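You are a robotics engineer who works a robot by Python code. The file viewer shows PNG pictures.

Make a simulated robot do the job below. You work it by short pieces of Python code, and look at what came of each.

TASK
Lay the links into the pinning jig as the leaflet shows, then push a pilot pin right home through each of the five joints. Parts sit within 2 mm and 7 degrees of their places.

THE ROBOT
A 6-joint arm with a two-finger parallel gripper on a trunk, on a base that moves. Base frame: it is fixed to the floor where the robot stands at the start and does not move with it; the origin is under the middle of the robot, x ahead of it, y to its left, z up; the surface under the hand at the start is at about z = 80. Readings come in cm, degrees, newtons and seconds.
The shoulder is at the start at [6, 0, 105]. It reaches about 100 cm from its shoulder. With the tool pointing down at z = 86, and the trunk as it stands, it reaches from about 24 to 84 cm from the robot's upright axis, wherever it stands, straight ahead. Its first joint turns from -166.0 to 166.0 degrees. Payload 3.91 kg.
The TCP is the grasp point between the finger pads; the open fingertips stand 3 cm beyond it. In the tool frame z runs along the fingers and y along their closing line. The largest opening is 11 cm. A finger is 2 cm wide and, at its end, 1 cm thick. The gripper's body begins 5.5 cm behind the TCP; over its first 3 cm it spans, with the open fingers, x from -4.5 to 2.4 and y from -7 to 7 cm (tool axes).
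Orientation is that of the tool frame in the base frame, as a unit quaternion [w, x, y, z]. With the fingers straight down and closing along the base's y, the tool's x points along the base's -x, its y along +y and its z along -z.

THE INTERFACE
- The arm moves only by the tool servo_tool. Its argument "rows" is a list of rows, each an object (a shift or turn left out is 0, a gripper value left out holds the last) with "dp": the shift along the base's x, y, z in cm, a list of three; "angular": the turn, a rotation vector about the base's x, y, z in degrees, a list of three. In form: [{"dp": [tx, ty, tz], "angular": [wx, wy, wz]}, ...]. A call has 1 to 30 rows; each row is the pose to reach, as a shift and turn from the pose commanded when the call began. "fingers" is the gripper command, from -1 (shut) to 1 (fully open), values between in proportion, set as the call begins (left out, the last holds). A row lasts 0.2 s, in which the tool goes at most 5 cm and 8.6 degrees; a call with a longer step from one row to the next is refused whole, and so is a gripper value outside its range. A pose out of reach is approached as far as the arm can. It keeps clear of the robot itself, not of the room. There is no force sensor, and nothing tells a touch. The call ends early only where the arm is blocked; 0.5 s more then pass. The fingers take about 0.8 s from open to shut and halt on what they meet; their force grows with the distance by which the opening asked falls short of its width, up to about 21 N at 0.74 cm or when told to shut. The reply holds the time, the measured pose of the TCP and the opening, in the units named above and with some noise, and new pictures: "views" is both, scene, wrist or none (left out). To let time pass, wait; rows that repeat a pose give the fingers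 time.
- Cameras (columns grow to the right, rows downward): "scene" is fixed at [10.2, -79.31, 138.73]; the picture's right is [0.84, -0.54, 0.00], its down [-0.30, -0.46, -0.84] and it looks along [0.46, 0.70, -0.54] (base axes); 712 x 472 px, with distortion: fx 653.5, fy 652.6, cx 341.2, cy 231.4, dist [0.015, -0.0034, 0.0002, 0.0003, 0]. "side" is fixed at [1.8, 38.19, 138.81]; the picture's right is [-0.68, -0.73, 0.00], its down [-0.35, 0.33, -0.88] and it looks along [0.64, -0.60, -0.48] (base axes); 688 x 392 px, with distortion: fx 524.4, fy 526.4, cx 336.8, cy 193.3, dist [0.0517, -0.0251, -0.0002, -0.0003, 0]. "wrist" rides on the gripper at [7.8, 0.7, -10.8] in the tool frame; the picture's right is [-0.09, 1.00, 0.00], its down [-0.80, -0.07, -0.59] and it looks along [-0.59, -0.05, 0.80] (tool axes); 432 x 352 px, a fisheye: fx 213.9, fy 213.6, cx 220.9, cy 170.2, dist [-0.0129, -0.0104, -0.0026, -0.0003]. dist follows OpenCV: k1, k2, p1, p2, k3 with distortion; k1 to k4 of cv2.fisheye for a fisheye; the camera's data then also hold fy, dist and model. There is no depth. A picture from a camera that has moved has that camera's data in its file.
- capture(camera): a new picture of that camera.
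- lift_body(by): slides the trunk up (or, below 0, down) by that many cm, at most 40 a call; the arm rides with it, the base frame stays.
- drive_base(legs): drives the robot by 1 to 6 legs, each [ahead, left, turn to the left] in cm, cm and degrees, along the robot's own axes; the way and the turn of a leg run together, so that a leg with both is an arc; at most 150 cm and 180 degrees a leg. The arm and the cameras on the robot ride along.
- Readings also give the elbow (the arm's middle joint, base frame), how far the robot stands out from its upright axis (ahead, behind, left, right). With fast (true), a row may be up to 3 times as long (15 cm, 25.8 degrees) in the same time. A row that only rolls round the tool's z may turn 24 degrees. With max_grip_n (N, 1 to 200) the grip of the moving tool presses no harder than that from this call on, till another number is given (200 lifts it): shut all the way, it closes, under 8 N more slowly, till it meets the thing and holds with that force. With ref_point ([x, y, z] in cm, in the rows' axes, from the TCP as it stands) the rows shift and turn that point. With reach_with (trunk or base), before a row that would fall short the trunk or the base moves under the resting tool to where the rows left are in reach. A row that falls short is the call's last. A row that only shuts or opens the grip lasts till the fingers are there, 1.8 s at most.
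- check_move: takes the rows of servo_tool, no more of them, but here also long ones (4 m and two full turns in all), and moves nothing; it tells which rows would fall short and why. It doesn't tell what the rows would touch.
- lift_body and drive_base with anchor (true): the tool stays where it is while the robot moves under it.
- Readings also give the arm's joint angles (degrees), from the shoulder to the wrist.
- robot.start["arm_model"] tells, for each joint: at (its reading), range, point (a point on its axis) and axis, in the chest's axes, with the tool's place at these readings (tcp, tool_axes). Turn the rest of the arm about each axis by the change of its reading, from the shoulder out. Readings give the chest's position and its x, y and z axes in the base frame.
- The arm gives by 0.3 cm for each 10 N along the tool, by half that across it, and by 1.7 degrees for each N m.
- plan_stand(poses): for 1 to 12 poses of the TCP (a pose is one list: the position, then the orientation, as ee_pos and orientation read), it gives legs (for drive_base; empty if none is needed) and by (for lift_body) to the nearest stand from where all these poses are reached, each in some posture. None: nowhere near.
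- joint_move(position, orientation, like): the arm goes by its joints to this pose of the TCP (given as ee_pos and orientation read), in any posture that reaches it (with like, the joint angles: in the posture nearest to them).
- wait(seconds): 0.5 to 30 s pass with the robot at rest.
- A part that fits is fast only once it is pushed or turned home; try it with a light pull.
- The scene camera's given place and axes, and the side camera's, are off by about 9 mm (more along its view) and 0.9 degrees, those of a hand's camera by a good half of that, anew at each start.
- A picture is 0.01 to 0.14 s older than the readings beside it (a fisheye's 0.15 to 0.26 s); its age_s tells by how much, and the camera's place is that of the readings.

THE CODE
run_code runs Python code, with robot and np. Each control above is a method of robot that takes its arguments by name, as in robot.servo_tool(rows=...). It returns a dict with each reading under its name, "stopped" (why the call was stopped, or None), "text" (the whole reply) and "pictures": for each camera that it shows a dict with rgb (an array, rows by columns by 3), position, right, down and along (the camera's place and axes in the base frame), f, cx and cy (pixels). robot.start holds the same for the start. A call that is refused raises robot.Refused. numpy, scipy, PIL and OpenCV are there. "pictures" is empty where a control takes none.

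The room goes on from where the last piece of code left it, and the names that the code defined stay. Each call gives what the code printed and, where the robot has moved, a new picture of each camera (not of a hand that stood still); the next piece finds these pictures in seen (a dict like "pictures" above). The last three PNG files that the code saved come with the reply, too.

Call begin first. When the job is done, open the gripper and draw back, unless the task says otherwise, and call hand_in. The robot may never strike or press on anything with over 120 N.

Request:
begin()

```text
The code runs in /workdir/runs/start0.
clock: 0.0
ee_pos: [48.33, 14.75, 105.95]
orientation: [0.0, 0.0, 1.0, -0.001]
width: 11.02
joint angles: [-27.6, 25.1, 0.0, 89.6, 0.0, 65.3, 27.6]
elbow: [18.28, 6.39, 146.09]
trunk travel left (down, up): [-46.5, 7.5]
robot x, y, heading: [0.22, -0.21, 0.2]
stands out: [53.2, 28.0, 28.0, 28.0]
chest position: [0.08, -0.03, 104.98]
chest axes: [[1.0, 0.0, -0.0008], [0.0, 1.0, -0.0006], [0.0008, 0.0006, 1.0]]
at 0 s; pictures: scene, wrist, side
```

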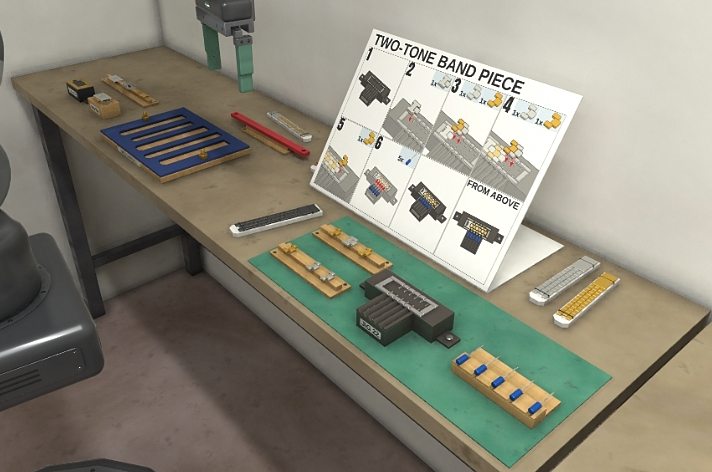

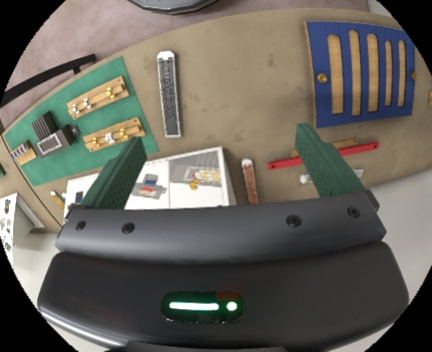

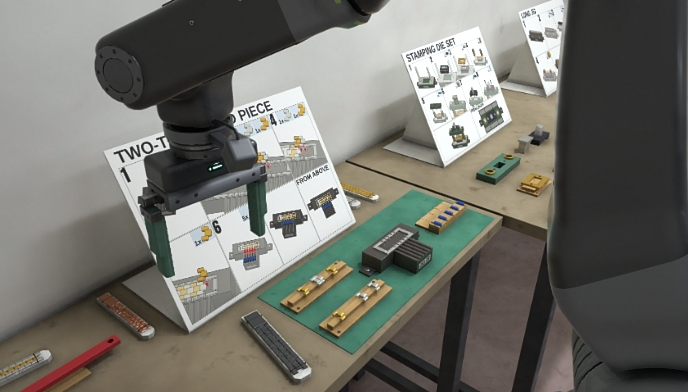

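```python
import cv2, numpy as np, json
from PIL import Image
s=robot.start
print(s.keys())
print(s['arm_model'])
for k,v in s['pictures'].items():
    print(k,{a:(b if a!='rgb' else b.shape) for a,b in v.items()})
def crop(p,box,sc,name):
    im=p['rgb'] if isinstance(p,dict) else p
    x0,y0,x1,y1=box
    c=cv2.resize(np.ascontiguousarray(im[y0:y1,x0:x1]),None,fx=sc,fy=sc,interpolation=cv2.INTER_CUBIC)
    Image.fromarray(c).save(name)
crop(s['pictures']['scene'],(300,20,600,300),4,'a.png')
crop(s['pictures']['scene'],(240,200,620,460),4,'b.png')
crop(s['pictures']['side'],(240,170,510,370),5,'c.png')
```

```text
dict_keys(['stopped', 'text', 'clock', 'ee_pos', 'orientation', 'width', 'joint angles', 'elbow', 'trunk travel left (down, up)', 'robot x, y, heading', 'stands out', 'chest position', 'chest axes', 'pictures', 'arm_model'])
{'at': [-27.6, 25.12, 0.0, 89.62, 0.0, 65.26, 27.59], 'range': [[-164.0, 164.0], [-84.0, 118.0], [0.0, 0.0], [2.0, 152.0], [-164.0, 164.0], [-115.0, 115.0], [-172.0, 172.0]], 'point': [[5.93, -0.05, -17.98], [5.92, -0.06, 0.02], [10.76, 2.47, 11.7], [18.06, 6.28, 41.08], [25.48, 10.16, 31.73], [48.21, 14.7, 21.5], [48.21, 14.7, 14.5]], 'axis': [[0.0008, 0.0006, -1.0], [-0.4633, 0.8862, 0.0001], [0.0, 0.0, 0.0], [-0.4633, 0.8862, 0.0001], [0.8051, 0.421, -0.4178], [-0.4633, 0.8862, 0.0001], [0.0007, 0.0005, -1.0]], 'slides': [False, False, False, False, False, False, False], 'tcp': [48.22, 14.71, 1.0], 'tool_axes': [[-1.0, -0.0001, -0.0007], [-0.0001, 1.0, 0.0005], [0.0007, 0.0005, -1.0]]}
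scene {'position': array([ 10.2 , -79.31, 138.73]), 'right': array([ 0.8395, -0.5433,  0.    ]), 'down': array([-0.296 , -0.4573, -0.8386]), 'along': array([ 0.4556,  0.704 , -0.5447]), 'f': 653.5, 'cx': 341.2, 'cy': 231.4, 'fy': 652.6, 'dist': array([ 0.015 , -0.0034,  0.0002,  0.0003,  0.    ]), 'model': 'radial', 'age_s': 0.116, 'rgb': (472, 712, 3)}
wrist {'position': array([ 40.63,  15.53, 116.74]), 'right': array([8.750e-02, 9.961e-01, 5.000e-04]), 'down': array([ 0.8014, -0.0706,  0.594 ]), 'along': array([ 0.5917, -0.0516, -0.8045]), 'f': 213.9, 'cx': 220.9, 'cy': 170.2, 'fy': 213.6, 'dist': array([-0.0129, -0.0104, -0.0026, -0.0003]), 'model': 'fisheye', 'age_s': 0.195, 'rgb': (352, 432, 3)}
side {'position': array([  1.8 ,  38.19, 138.81]), 'right': array([-0.6812, -0.7321,  0.    ]), 'down': array([-0.3542,  0.3296, -0.8751]), 'along': array([ 0.6407, -0.5962, -0.4839]), 'f': 524.4, 'cx': 336.8, 'cy': 193.3, 'fy': 526.4, 'dist': array([ 0.0517, -0.0251, -0.0002, -0.0003,  0.    ]), 'model': 'radial', 'age_s': 0.068, 'rgb': (392, 688, 3)}
at 0 s; pictures: a.png, b.png, c.png
```

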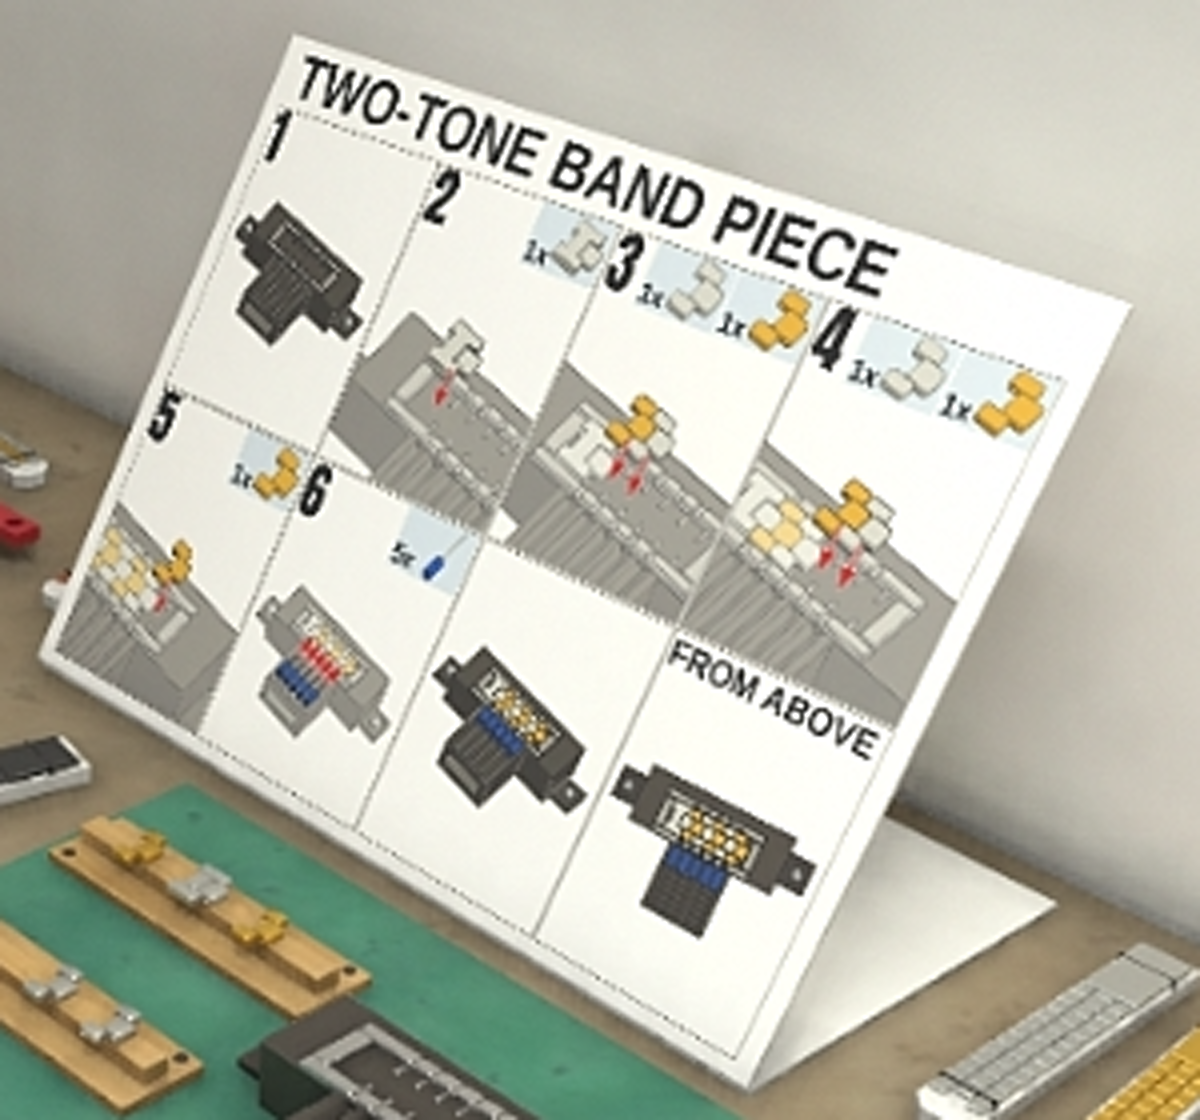

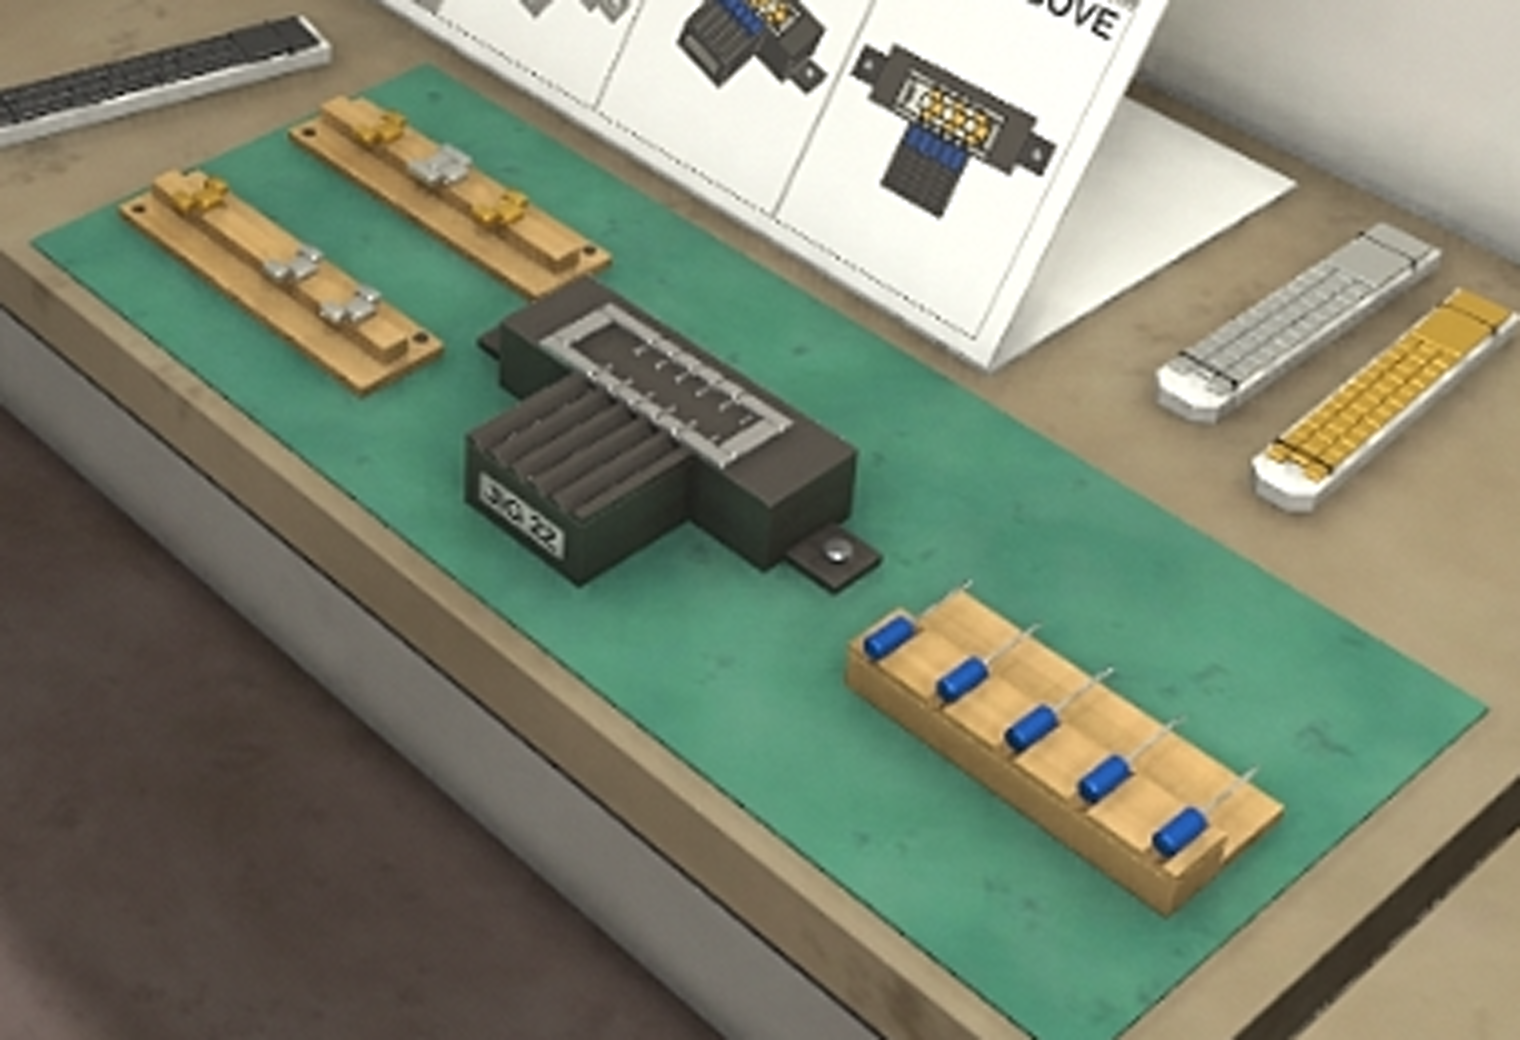

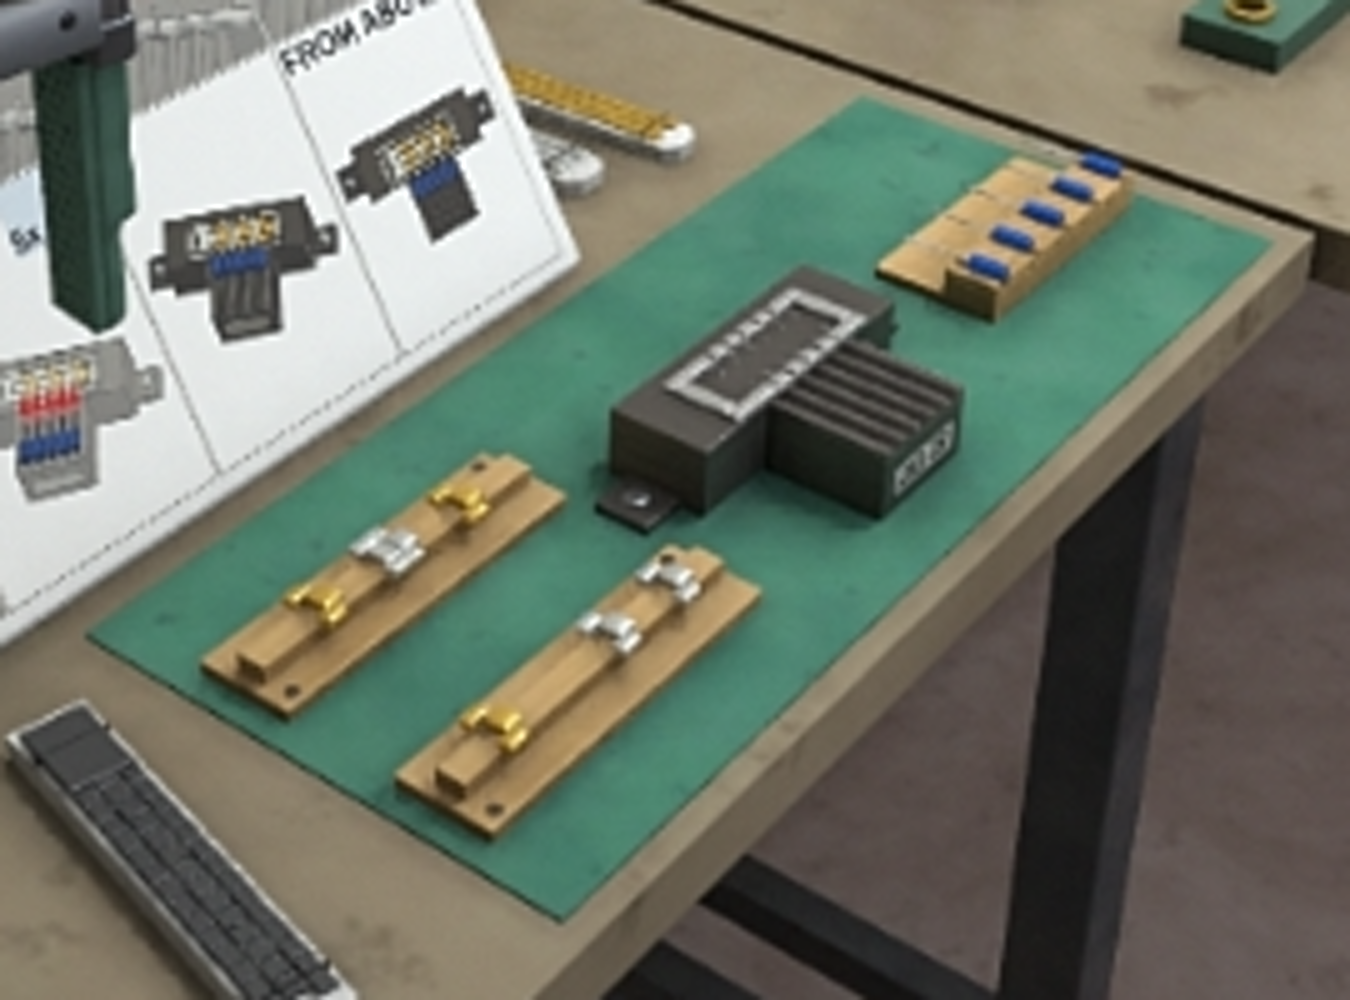

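```python
from scipy.spatial.transform import Rotation as Rot
from scipy.optimize import least_squares
def KD(p):
    return np.array([[p['f'],0,p['cx']],[0,p['fy'],p['cy']],[0,0,1.]]),np.array(p['dist'],float)
def Rc(p):
    M=np.array([p['right'],p['down'],p['along']],float).T
    u,_,vt=np.linalg.svd(M); return u@vt
def rays(p,uv):
    uv=np.array(uv,float).reshape(-1,1,2); K,D=KD(p)
    n=(cv2.fisheye.undistortPoints(uv,K,D) if p['model']=='fisheye' else cv2.undistortPoints(uv,K,D)).reshape(-1,2)
    d=np.c_[n,np.ones(len(n))]@Rc(p).T
    return d/np.linalg.norm(d,axis=1)[:,None]
def proj(p,X):
    X=np.array(X,float).reshape(-1,3); c=(X-p['position'])@Rc(p); D=p['dist']
    if p['model']=='fisheye':
        r=np.hypot(c[:,0],c[:,1])+1e-12; t=np.arctan2(r,c[:,2])
        td=t*(1+D[0]*t**2+D[1]*t**4+D[2]*t**6+D[3]*t**8)
        x=c[:,0]/r*td;y=c[:,1]/r*td
    else:
        a=c[:,0]/c[:,2];b=c[:,1]/c[:,2];r2=a*a+b*b
        k=1+D[0]*r2+D[1]*r2**2+D[4]*r2**3
        x=a*k+2*D[2]*a*b+D[3]*(r2+2*a*a); y=b*k+D[2]*(r2+2*b*b)+2*D[3]*a*b
    return np.c_[p['f']*x+p['cx'],p['fy']*y+p['cy']]
def onz(p,uv,z):
    d=rays(p,uv); o=np.array(p['position']); return o+d*((z-o[2])/d[:,2])[:,None]
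def tri(obs):
    A=np.zeros((3,3));b=np.zeros(3)
    for p,uv in obs:
        d=rays(p,uv)[0];M=np.eye(3)-np.outer(d,d);A+=M;b+=M@p['position']
    X=np.linalg.solve(A,b)
    return X,[np.round(proj(p,X)[0]-uv,1) for p,uv in obs]
np.set_printoptions(precision=3,suppress=True,linewidth=160)
S0=s['pictures']['scene'];D0=s['pictures']['side']
def sb(x,y): return (240+x/4-.375,200+y/4-.375)
def sc_(x,y): return (240+x/5-.4,170+y/5-.4)
for n,a,b in [('mat near left',(32,243),(562,918)),('mat far left',(425,65),(86,635)),('mat far right',(1488,710),(863,97)),
  ('gold near',(195,192),(495,725)),('sil1',(293,265),(612,630)),('sil2',(348,305),(668,578)),('gold f1',(378,127),(316,603)),('end',(440,163),(388,550)),('gold f2',(498,207),(460,500)),
  ('pin1',(888,637),(988,266)),('pin5',(1178,832),(1100,163)),('frame nl',(540,343),(735,417)),('frame fr',(793,423),(790,287)),('leaf br',(992,370),(578,265))]:
    print(n,*tri([(S0,sb(*a)),(D0,sc_(*b))]))
print('top L',tri([(S0,(373,29)),(D0,(105,150))]))
print('top R',tri([(S0,(583,96)),(D0,(302,86))]))
print('bot L',tri([(S0,(310,185)),(D0,(188,333))]))
```

```text
mat near left [42.484 -2.58  79.957] [array([-1.1,  1.1]), array([-1. , -1.3])]
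mat far left [62.644  0.341 79.879] [array([-0.3,  0.4]), array([-0.3, -0.4])]
mat far right [ 69.343 -48.893  79.879] [array([-0.3,  0.4]), array([-0.1, -0.2])]
gold near [48.29  -5.349 81.849] [array([-0.6,  0.7]), array([-0.5, -0.7])]
sil1 [ 49.056 -11.395  81.764] [array([-0.6,  0.8]), array([-0.5, -0.7])]
sil2 [ 49.5   -14.618  81.837] [array([-0.3,  0.4]), array([-0.3, -0.4])]
gold f1 [56.814 -5.093 81.717] [array([-0.4,  0.5]), array([-0.3, -0.5])]
end [57.336 -8.722 81.768] [array([-0.6,  0.8]), array([-0.5, -0.8])]
gold f2 [ 57.602 -12.402  81.786] [array([-0.4,  0.5]), array([-0.3, -0.4])]
pin1 [ 54.167 -38.244  82.138] [array([-0.7,  0.9]), array([-0.4, -0.5])]
pin5 [ 55.911 -48.412  82.134] [array([-0.2,  0.3]), array([-0.1, -0.2])]
frame nl [ 52.935 -21.698  83.273] [array([-0.3,  0.4]), array([-0.2, -0.3])]
frame fr [ 57.42  -29.791  83.262] [array([-0.5,  0.6]), array([-0.3, -0.5])]
leaf br [ 67.98  -28.556  80.044] [array([-0.8,  1.1]), array([-0.5, -0.8])]
top L (array([ 77.587,  14.47 , 106.289]), [array([ 0.4, -1.1]), array([0.5, 1.2])])
top R (array([ 82.314, -27.117, 106.327]), [array([-0.1,  0.1]), array([-0. , -0.1])])
bot L (array([63.036, 13.13 , 79.816]), [array([-0.4,  0.6]), array([-0.4, -0.8])])
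at 0 s; pictures: none, as the robot has not moved
```

```python
import time,pickle
def qR(q): return Rot.from_quat([q[1],q[2],q[3],q[0]])
def Rq(R):
    q=R.as_quat(); return [q[3],q[0],q[1],q[2]]
for i in range(5):
    r=robot.wait(seconds=0.5); print(r['clock'],r['ee_pos'],r['orientation'],r['width'],r['joint angles'],r['chest position'])
for i in range(3):
    r=robot.capture(camera='wrist'); print(r.keys(), r['text']); p=r['pictures']['wrist']; print(p['position'],p['right'],p['along'])
```

```text
0.5 [48.35, 14.72, 105.99] [-0.001, 0.0, 1.0, -0.001] 11.02 [-27.6, 25.1, 0.0, 89.5, 0.0, 65.4, 27.6] [0.08, -0.03, 104.98]
1.0 [48.36, 14.72, 105.99] [-0.001, 0.0, 1.0, -0.001] 11.02 [-27.6, 25.1, 0.0, 89.5, 0.0, 65.4, 27.6] [0.08, -0.03, 104.98]
1.5 [48.36, 14.72, 105.99] [-0.001, 0.0, 1.0, -0.001] 11.02 [-27.6, 25.1, 0.0, 89.5, 0.0, 65.4, 27.6] [0.08, -0.03, 104.98]
2.0 [48.36, 14.72, 105.99] [-0.001, 0.0, 1.0, -0.001] 11.02 [-27.6, 25.1, 0.0, 89.5, 0.0, 65.4, 27.6] [0.08, -0.03, 104.98]
2.5 [48.36, 14.72, 105.99] [-0.001, 0.0, 1.0, -0.001] 11.02 [-27.6, 25.1, 0.0, 89.5, 0.0, 65.4, 27.6] [0.08, -0.03, 104.98]
dict_keys(['stopped', 'text', 'taken', 'pictures']) taken
[ 40.66  15.51 116.78] [ 0.087  0.996 -0.   ] [ 0.591 -0.052 -0.805]
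dict_keys(['stopped', 'text', 'taken', 'pictures']) taken
[ 40.66  15.51 116.78] [ 0.087  0.996 -0.   ] [ 0.591 -0.052 -0.805]
dict_keys(['stopped', 'text', 'taken', 'pictures']) taken
[ 40.66  15.51 116.78] [ 0.087  0.996 -0.   ] [ 0.591 -0.052 -0.805]
at 3 s; pictures: scene, wrist, side
```

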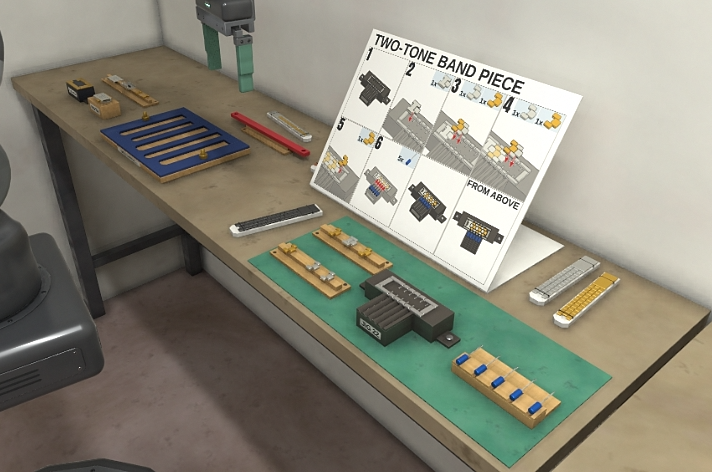

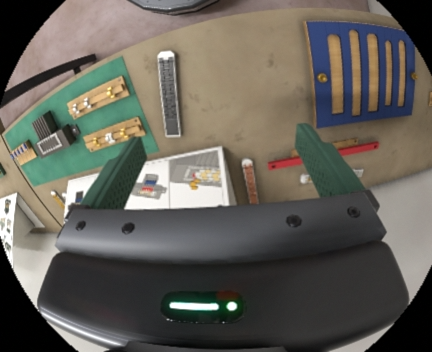

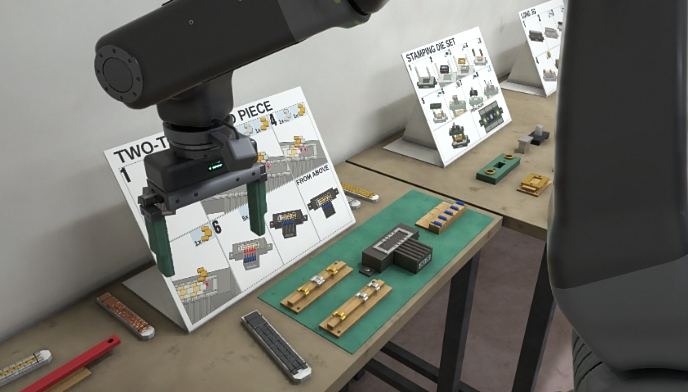

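```python
R0=Rot.from_matrix(np.diag([-1.,1,-1]))
def ori(yaw=7.,pitch=0.,roll=0.):
    return Rot.from_euler('z',yaw,degrees=True)*Rot.from_euler('x',roll,degrees=True)*Rot.from_euler('y',-pitch,degrees=True)*R0
class St: pass
st=St(); st.P=np.array([48.36,14.72,105.99]); st.R=qR([-0.001,0,1,-0.001]); st.r=None
def mk(P,R,step=3.,astep=6.,P0=None,R0_=None):
    P0=st.P if P0 is None else P0; Ra=st.R if R0_ is None else R0_
    d=np.array(P)-P0; w=(R*Ra.inv()).as_rotvec()
    n=max(1,int(np.ceil(max(np.linalg.norm(d)/step,np.degrees(np.linalg.norm(w))/astep)-1e-9)))
    return [(P0+d*k/n,Rot.from_rotvec(w*k/n)*Ra) for k in range(1,n+1)]
def send(poses,**kw):
    for i in range(0,len(poses),30):
        ch=poses[i:i+30]
        rows=[{'dp':[float(x) for x in (P-st.P)],'angular':[float(x) for x in np.degrees((R*st.R.inv()).as_rotvec())]} for P,R in ch]
        r=robot.servo_tool(rows=rows,**kw); st.r=r
        if r['stopped']:
            print('STOPPED',r['text']); st.P=np.array(r['ee_pos']); st.R=qR(r['orientation']); raise RuntimeError('stopped')
        st.P,st.R=ch[-1][0].copy(),ch[-1][1]
    return r
def err(r=None):
    r=r or st.r
    return np.array(r['ee_pos'])-st.P, np.degrees((qR(r['orientation'])*st.R.inv()).as_rotvec())
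def go(P=None,R=None,step=3.,astep=6.,v=True,**kw):
    P=st.P if P is None else np.array(P,float); R=st.R if R is None else R
    r=send(mk(P,R,step,astep),**kw)
    if v: print('at',r['ee_pos'],'err',*err(r),'w',r['width'],'t',r['clock'])
    return r
def chk(P,R):
    ps=mk(np.array(P,float),R,15,20)
    rows=[{'dp':[float(x) for x in (P-st.P)],'angular':[float(x) for x in np.degrees((R*st.R.inv()).as_rotvec())]} for P,R in ps]
    print(robot.check_move(rows=rows)['text'])
def snap(cam='wrist',n=1):
    ps=[robot.capture(camera=cam)['pictures'][cam] for i in range(n)]
    p=dict(ps[-1]); p['rgbf']=np.mean([q['rgb'].astype(np.float32) for q in ps],0); p['rgb']=np.clip(p['rgbf']+.5,0,255).astype(np.uint8)
    if st.r: p['ee']=np.array(st.r['ee_pos']); p['q']=st.r['orientation']; p['w']=st.r['width']
    p['cmdP']=st.P.copy();p['cmdR']=st.R
    return p
def rect(p,O,U,V,w,h,res,interp=cv2.INTER_CUBIC):
    nu,nv=int(round(w/res)),int(round(h/res))
    a,b=np.meshgrid((np.arange(nu)+.5)*res,(np.arange(nv)+.5)*res)
    X=np.array(O)+a[...,None]*np.array(U)+b[...,None]*np.array(V)
    m=proj(p,X).reshape(nv,nu,2).astype(np.float32)
    return cv2.remap(p['rgb'],m[...,0],m[...,1],interp)
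def save(im,n): Image.fromarray(np.clip(im,0,255).astype(np.uint8)).save(n)
TL=np.array([77.587,14.47,106.289]);TR=np.array([82.314,-27.117,106.327]);BL=np.array([63.036,13.13,79.816])
lu=(TR-TL)/np.linalg.norm(TR-TL); lv=BL-TL; lv-=lu*(lv@lu); lv/=np.linalg.norm(lv); ln=np.cross(lv,lu); print(lu,lv,ln)
P=TL+lu*16+lv*7+ln*7; R=ori(6.5,55); print(P); chk(P,R)
go(P-[6,0,-2],R); go(P,R); robot.wait(seconds=.5)
L1=snap(n=3); save(rect(L1,TL+lu*8+lv*2,lu,lv,24,16,.02),'a.png'); print(st.r['text'])
```

```text
[ 0.113 -0.994  0.001] [-0.48  -0.055 -0.876] [-0.87  -0.098  0.483]
[ 69.944  -2.504 103.557]
every row is in reach
at [64.01, -2.42, 105.29] err [ 0.066  0.084 -0.267] [ 0.106 -0.126  0.015] w 11.02 t 5.0
at [70.11, -2.53, 103.52] err [ 0.166 -0.026 -0.037] [ 0.048 -0.028  0.119] w 11.02 t 6.5
clock: 6.5
ee_pos: [70.11, -2.53, 103.52]
orientation: [0.461, -0.051, 0.885, 0.027]
width: 11.02
joint angles: [-1.8, 38.2, 0.0, 95.5, -24.8, -9.6, 21.8]
elbow: [28.66, 0.8, 141.89]
joints allow a turn about the tool's z of: [150.0, -190.0]
trunk travel left (down, up): [-46.5, 7.5]
robot x, y, heading: [0.22, -0.21, 0.2]
stands out: [73.8, 28.0, 28.0, 28.0]
chest position: [0.07, -0.02, 104.82]
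chest axes: [[1.0, 0.0, -0.0012], [0.0, 1.0, 0.0], [0.0012, 0.0, 1.0]]
at 7 s; pictures: scene, wrist, side, a.png
```

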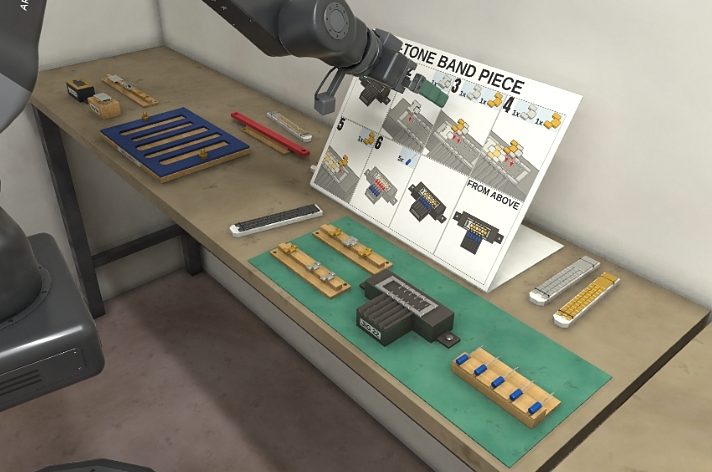

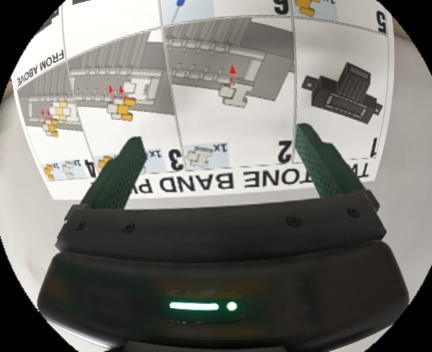

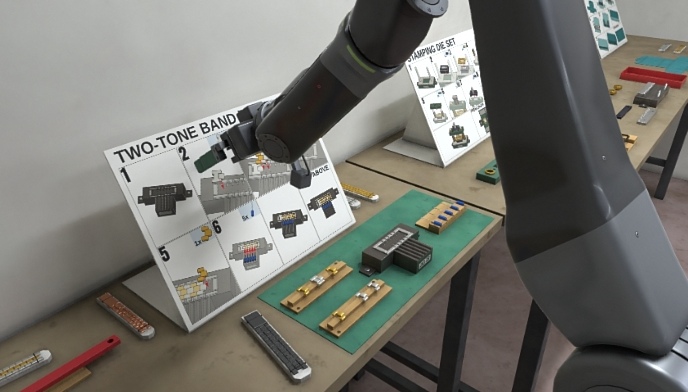

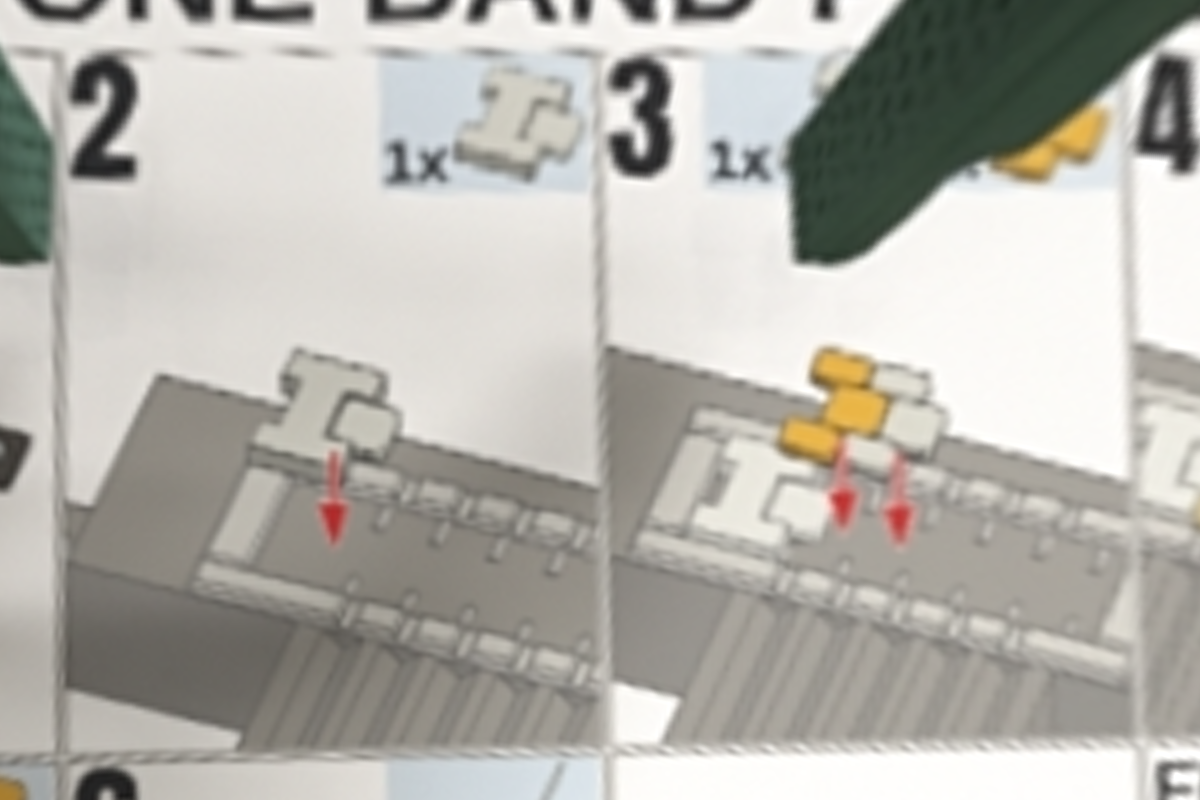

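```python
Ls=[]
for u in (26,35):
    go(TL+lu*u+lv*7+ln*6.3,ori(6.5,57)); robot.wait(seconds=.5)
    Ls.append(snap(n=3))
save(np.hstack([rect(Ls[0],TL+lu*20+lv*2,lu,lv,12,16,.016),rect(Ls[1],TL+lu*30+lv*2,lu,lv,12,16,.016)]),'a.png'); print(st.r['joint angles'])
```

```text
at [71.8, -12.32, 102.93] err [ 0.117  0.051 -0.298] [ 0.045 -0.237  0.173] w 11.02 t 8.2
at [72.73, -20.98, 103.22] err [ 0.031  0.334 -0.016] [ 0.096 -0.179  0.067] w 11.02 t 10.4
[23.1, 46.1, 0.0, 87.6, -75.0, -25.6, 56.3]
at 11 s; pictures: scene, wrist, side, a.png
```

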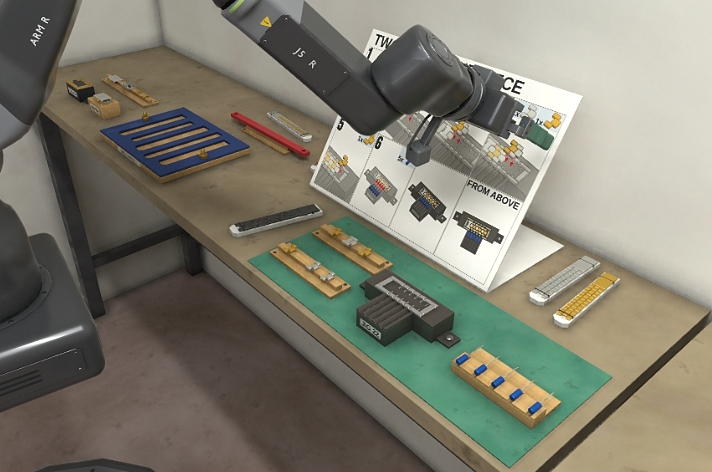

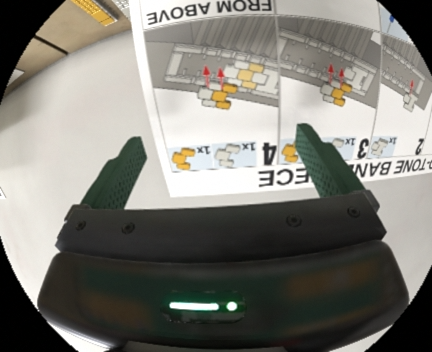

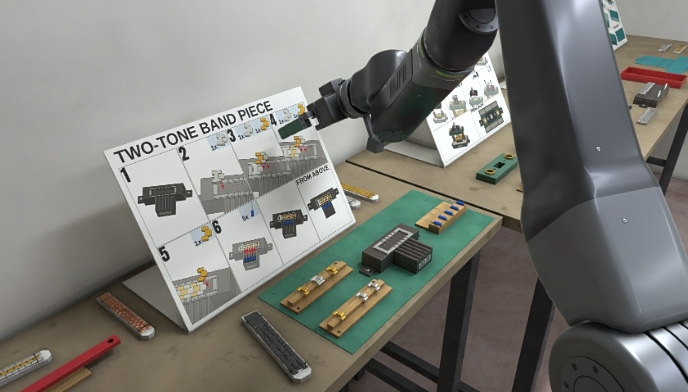

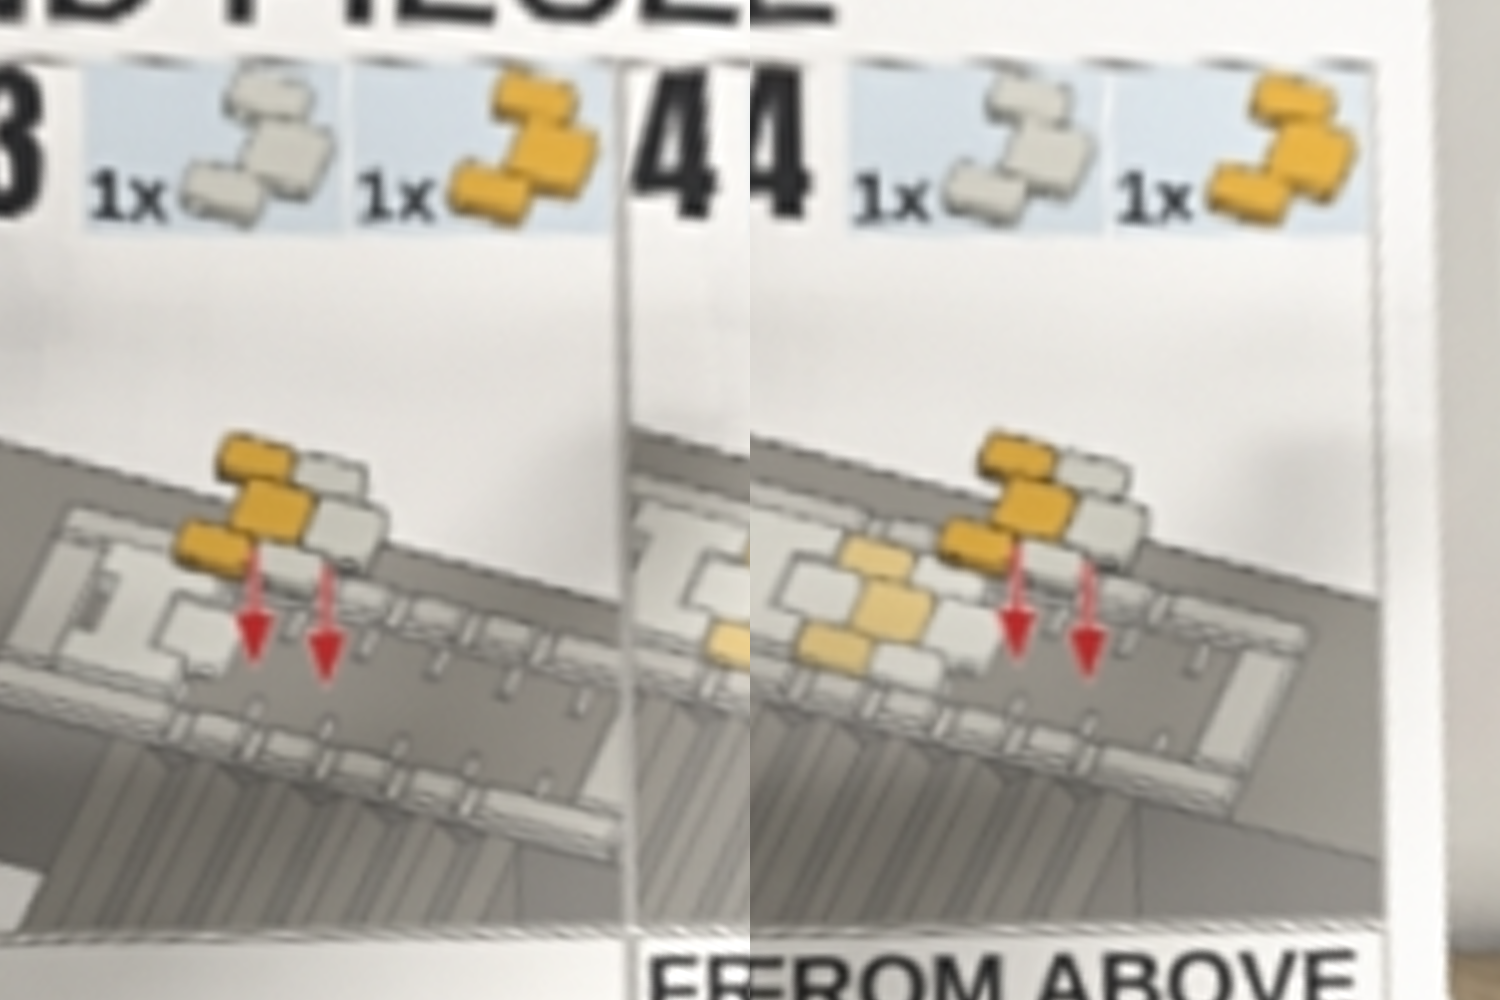

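```python
Lb=[]
for u in (35,25.5,15.5,6):
    go(TL+lu*u+lv*19+ln*6.5,ori(6.5,50)); robot.wait(seconds=.5)
    Lb.append(snap(n=3)); print(st.r['joint angles'])
ims=[rect(p,TL+lu*(u-5.5)+lv*16.5,lu,lv,11.5,13,.016) for p,u in zip(Lb,(36,26,16,6))]
save(np.hstack([ims[3],ims[2]]),'a.png');save(np.hstack([ims[1],ims[0]]),'b.png')
```

```text
at [66.73, -21.94, 92.71] err [-0.035  0.058 -0.116] [0.03  0.003 0.217] w 11.02 t 12.3
[24.5, 51.5, 0.0, 95.6, -63.2, -26.5, 39.2]
at [65.69, -12.35, 92.58] err [-0.002  0.209 -0.238] [0.018 0.21  0.223] w 11.02 t 14.1
[11.5, 47.9, 0.0, 101.9, -38.1, -22.8, 24.0]
at [64.5, -2.45, 92.7] err [-0.063  0.173 -0.109] [0.079 0.109 0.372] w 11.02 t 16.3
[-2.9, 45.3, 0.0, 103.0, -9.4, -18.5, 6.5]
at [63.39, 7.02, 92.73] err [-0.1    0.203 -0.07 ] [0.03  0.003 0.217] w 11.02 t 18.1
[-14.9, 43.8, 0.0, 98.9, 27.0, -14.0, -21.0]
at 19 s; pictures: scene, wrist, side, a.png, b.png
```

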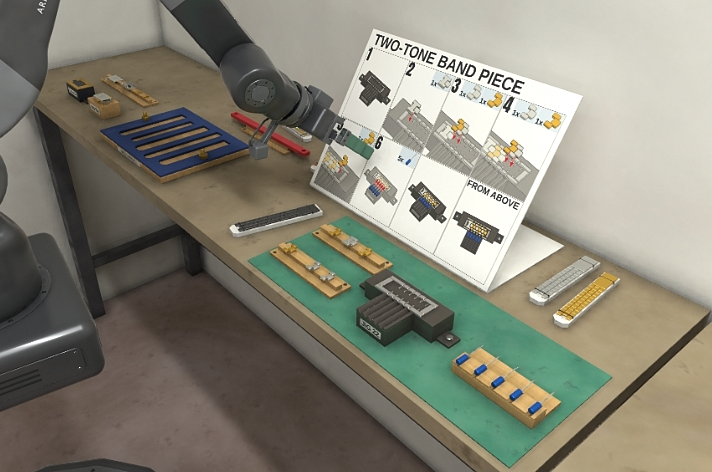

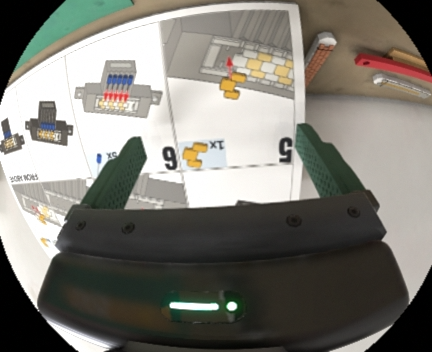

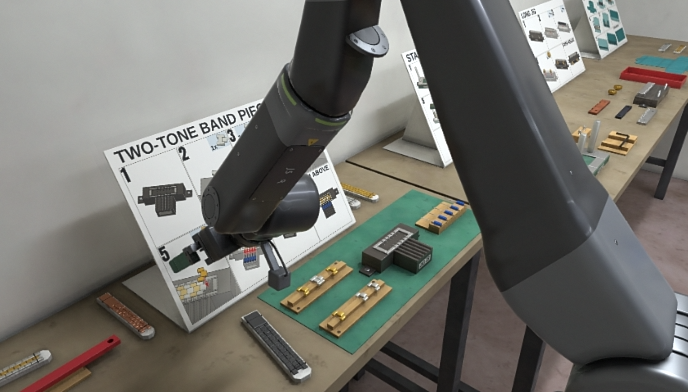

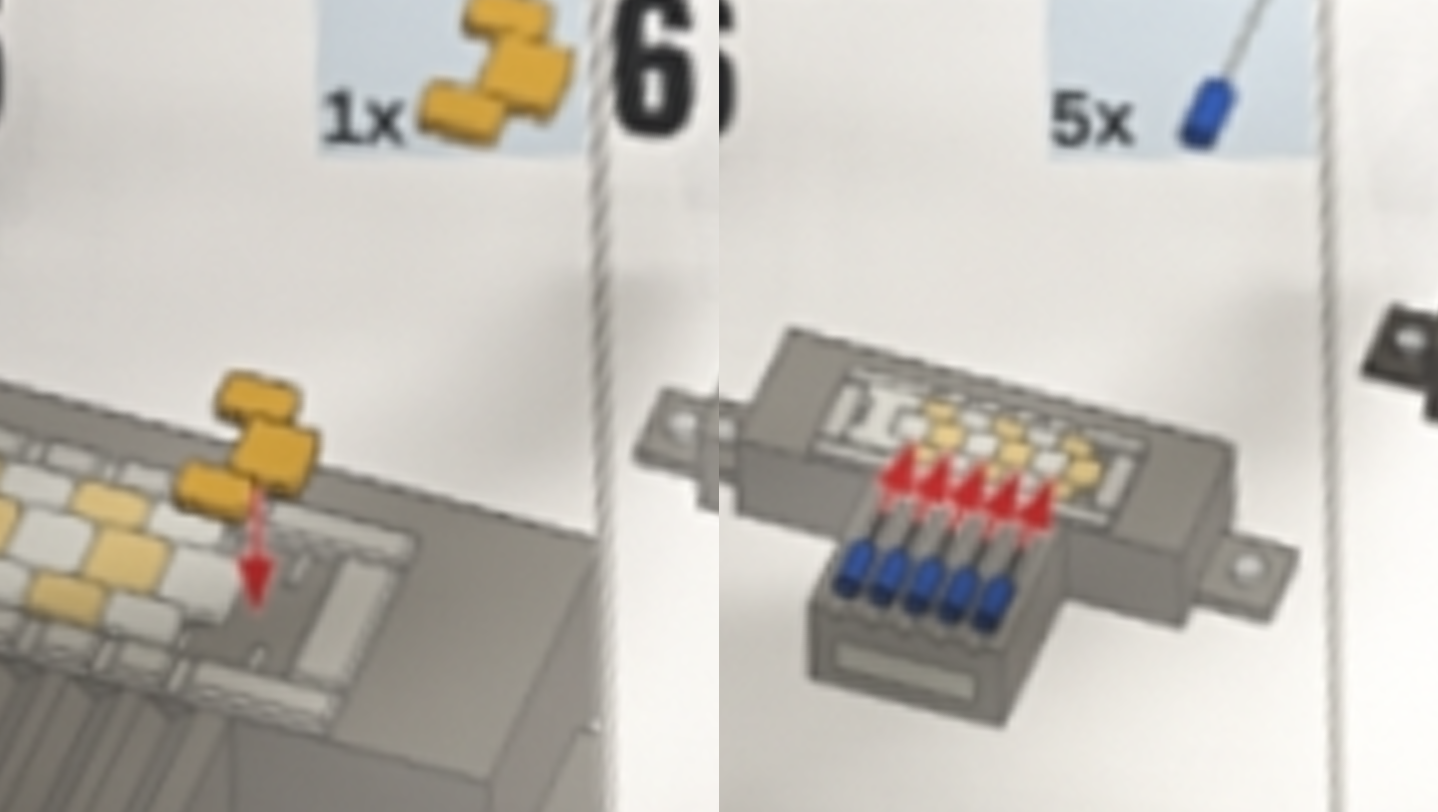

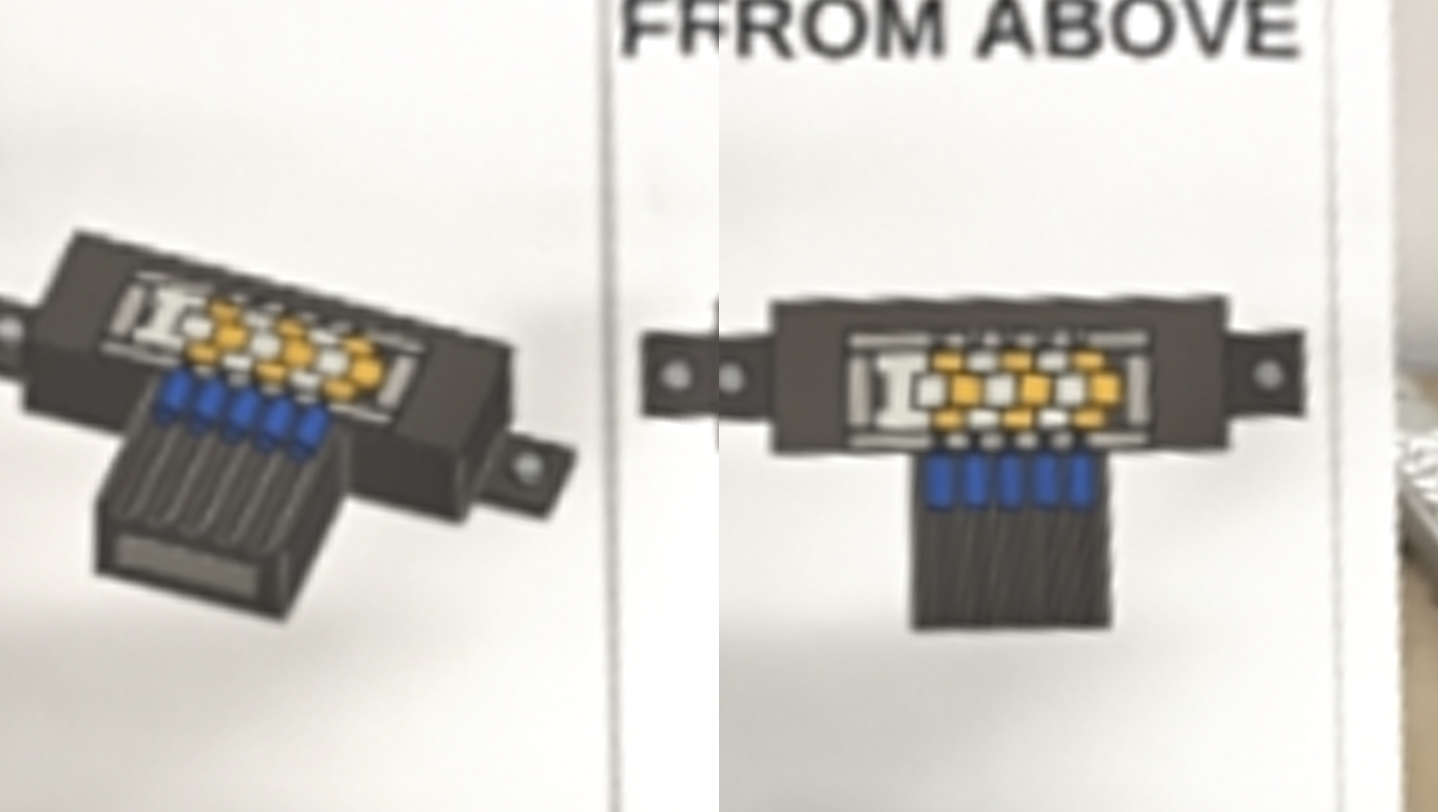

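```python
go([58,-0.3,97],ori(0,50)); print(st.r['joint angles'])
go([54,-0.3,94],ori(0,0),astep=4); print(st.r['joint angles'])
go([56,-9,88],ori(7,0)); robot.wait(seconds=.5)
p=snap(n=3)
def top(p,c,z,w,h,res,yaw=7.):
    # top view: picture up = bench ahead, picture right = bench right
    a=np.radians(yaw); f=np.array([np.cos(a),np.sin(a),0]); rt=np.array([np.sin(a),-np.cos(a),0])
    O=np.array([c[0],c[1],z])-rt*w/2+f*h/2
    return rect(p,O,rt,-f,w,h,res)
save(top(p,(53,-9),81.9,18,14,.015),'a.png')
```

```text
at [57.58, -0.13, 96.87] err [-0.42  0.17 -0.13] [-0.048  0.098  0.104] w 11.02 t 19.8
[-8.8, 33.6, 0.0, 108.7, 28.7, -13.7, -22.5]
at [57.47, -0.09, 96.74] err [3.47 0.21 2.74] [  0.236 -46.668  -0.   ] w 11.02 t 20.4
[-6.2, 32.5, 0.0, 104.5, 50.1, -5.6, -45.7]
at [59.48, -8.88, 90.74] err [3.48 0.12 2.74] [  6.031 -46.496  -0.121] w 11.02 t 22.1
at 23 s; pictures: scene, wrist, side, a.png
```

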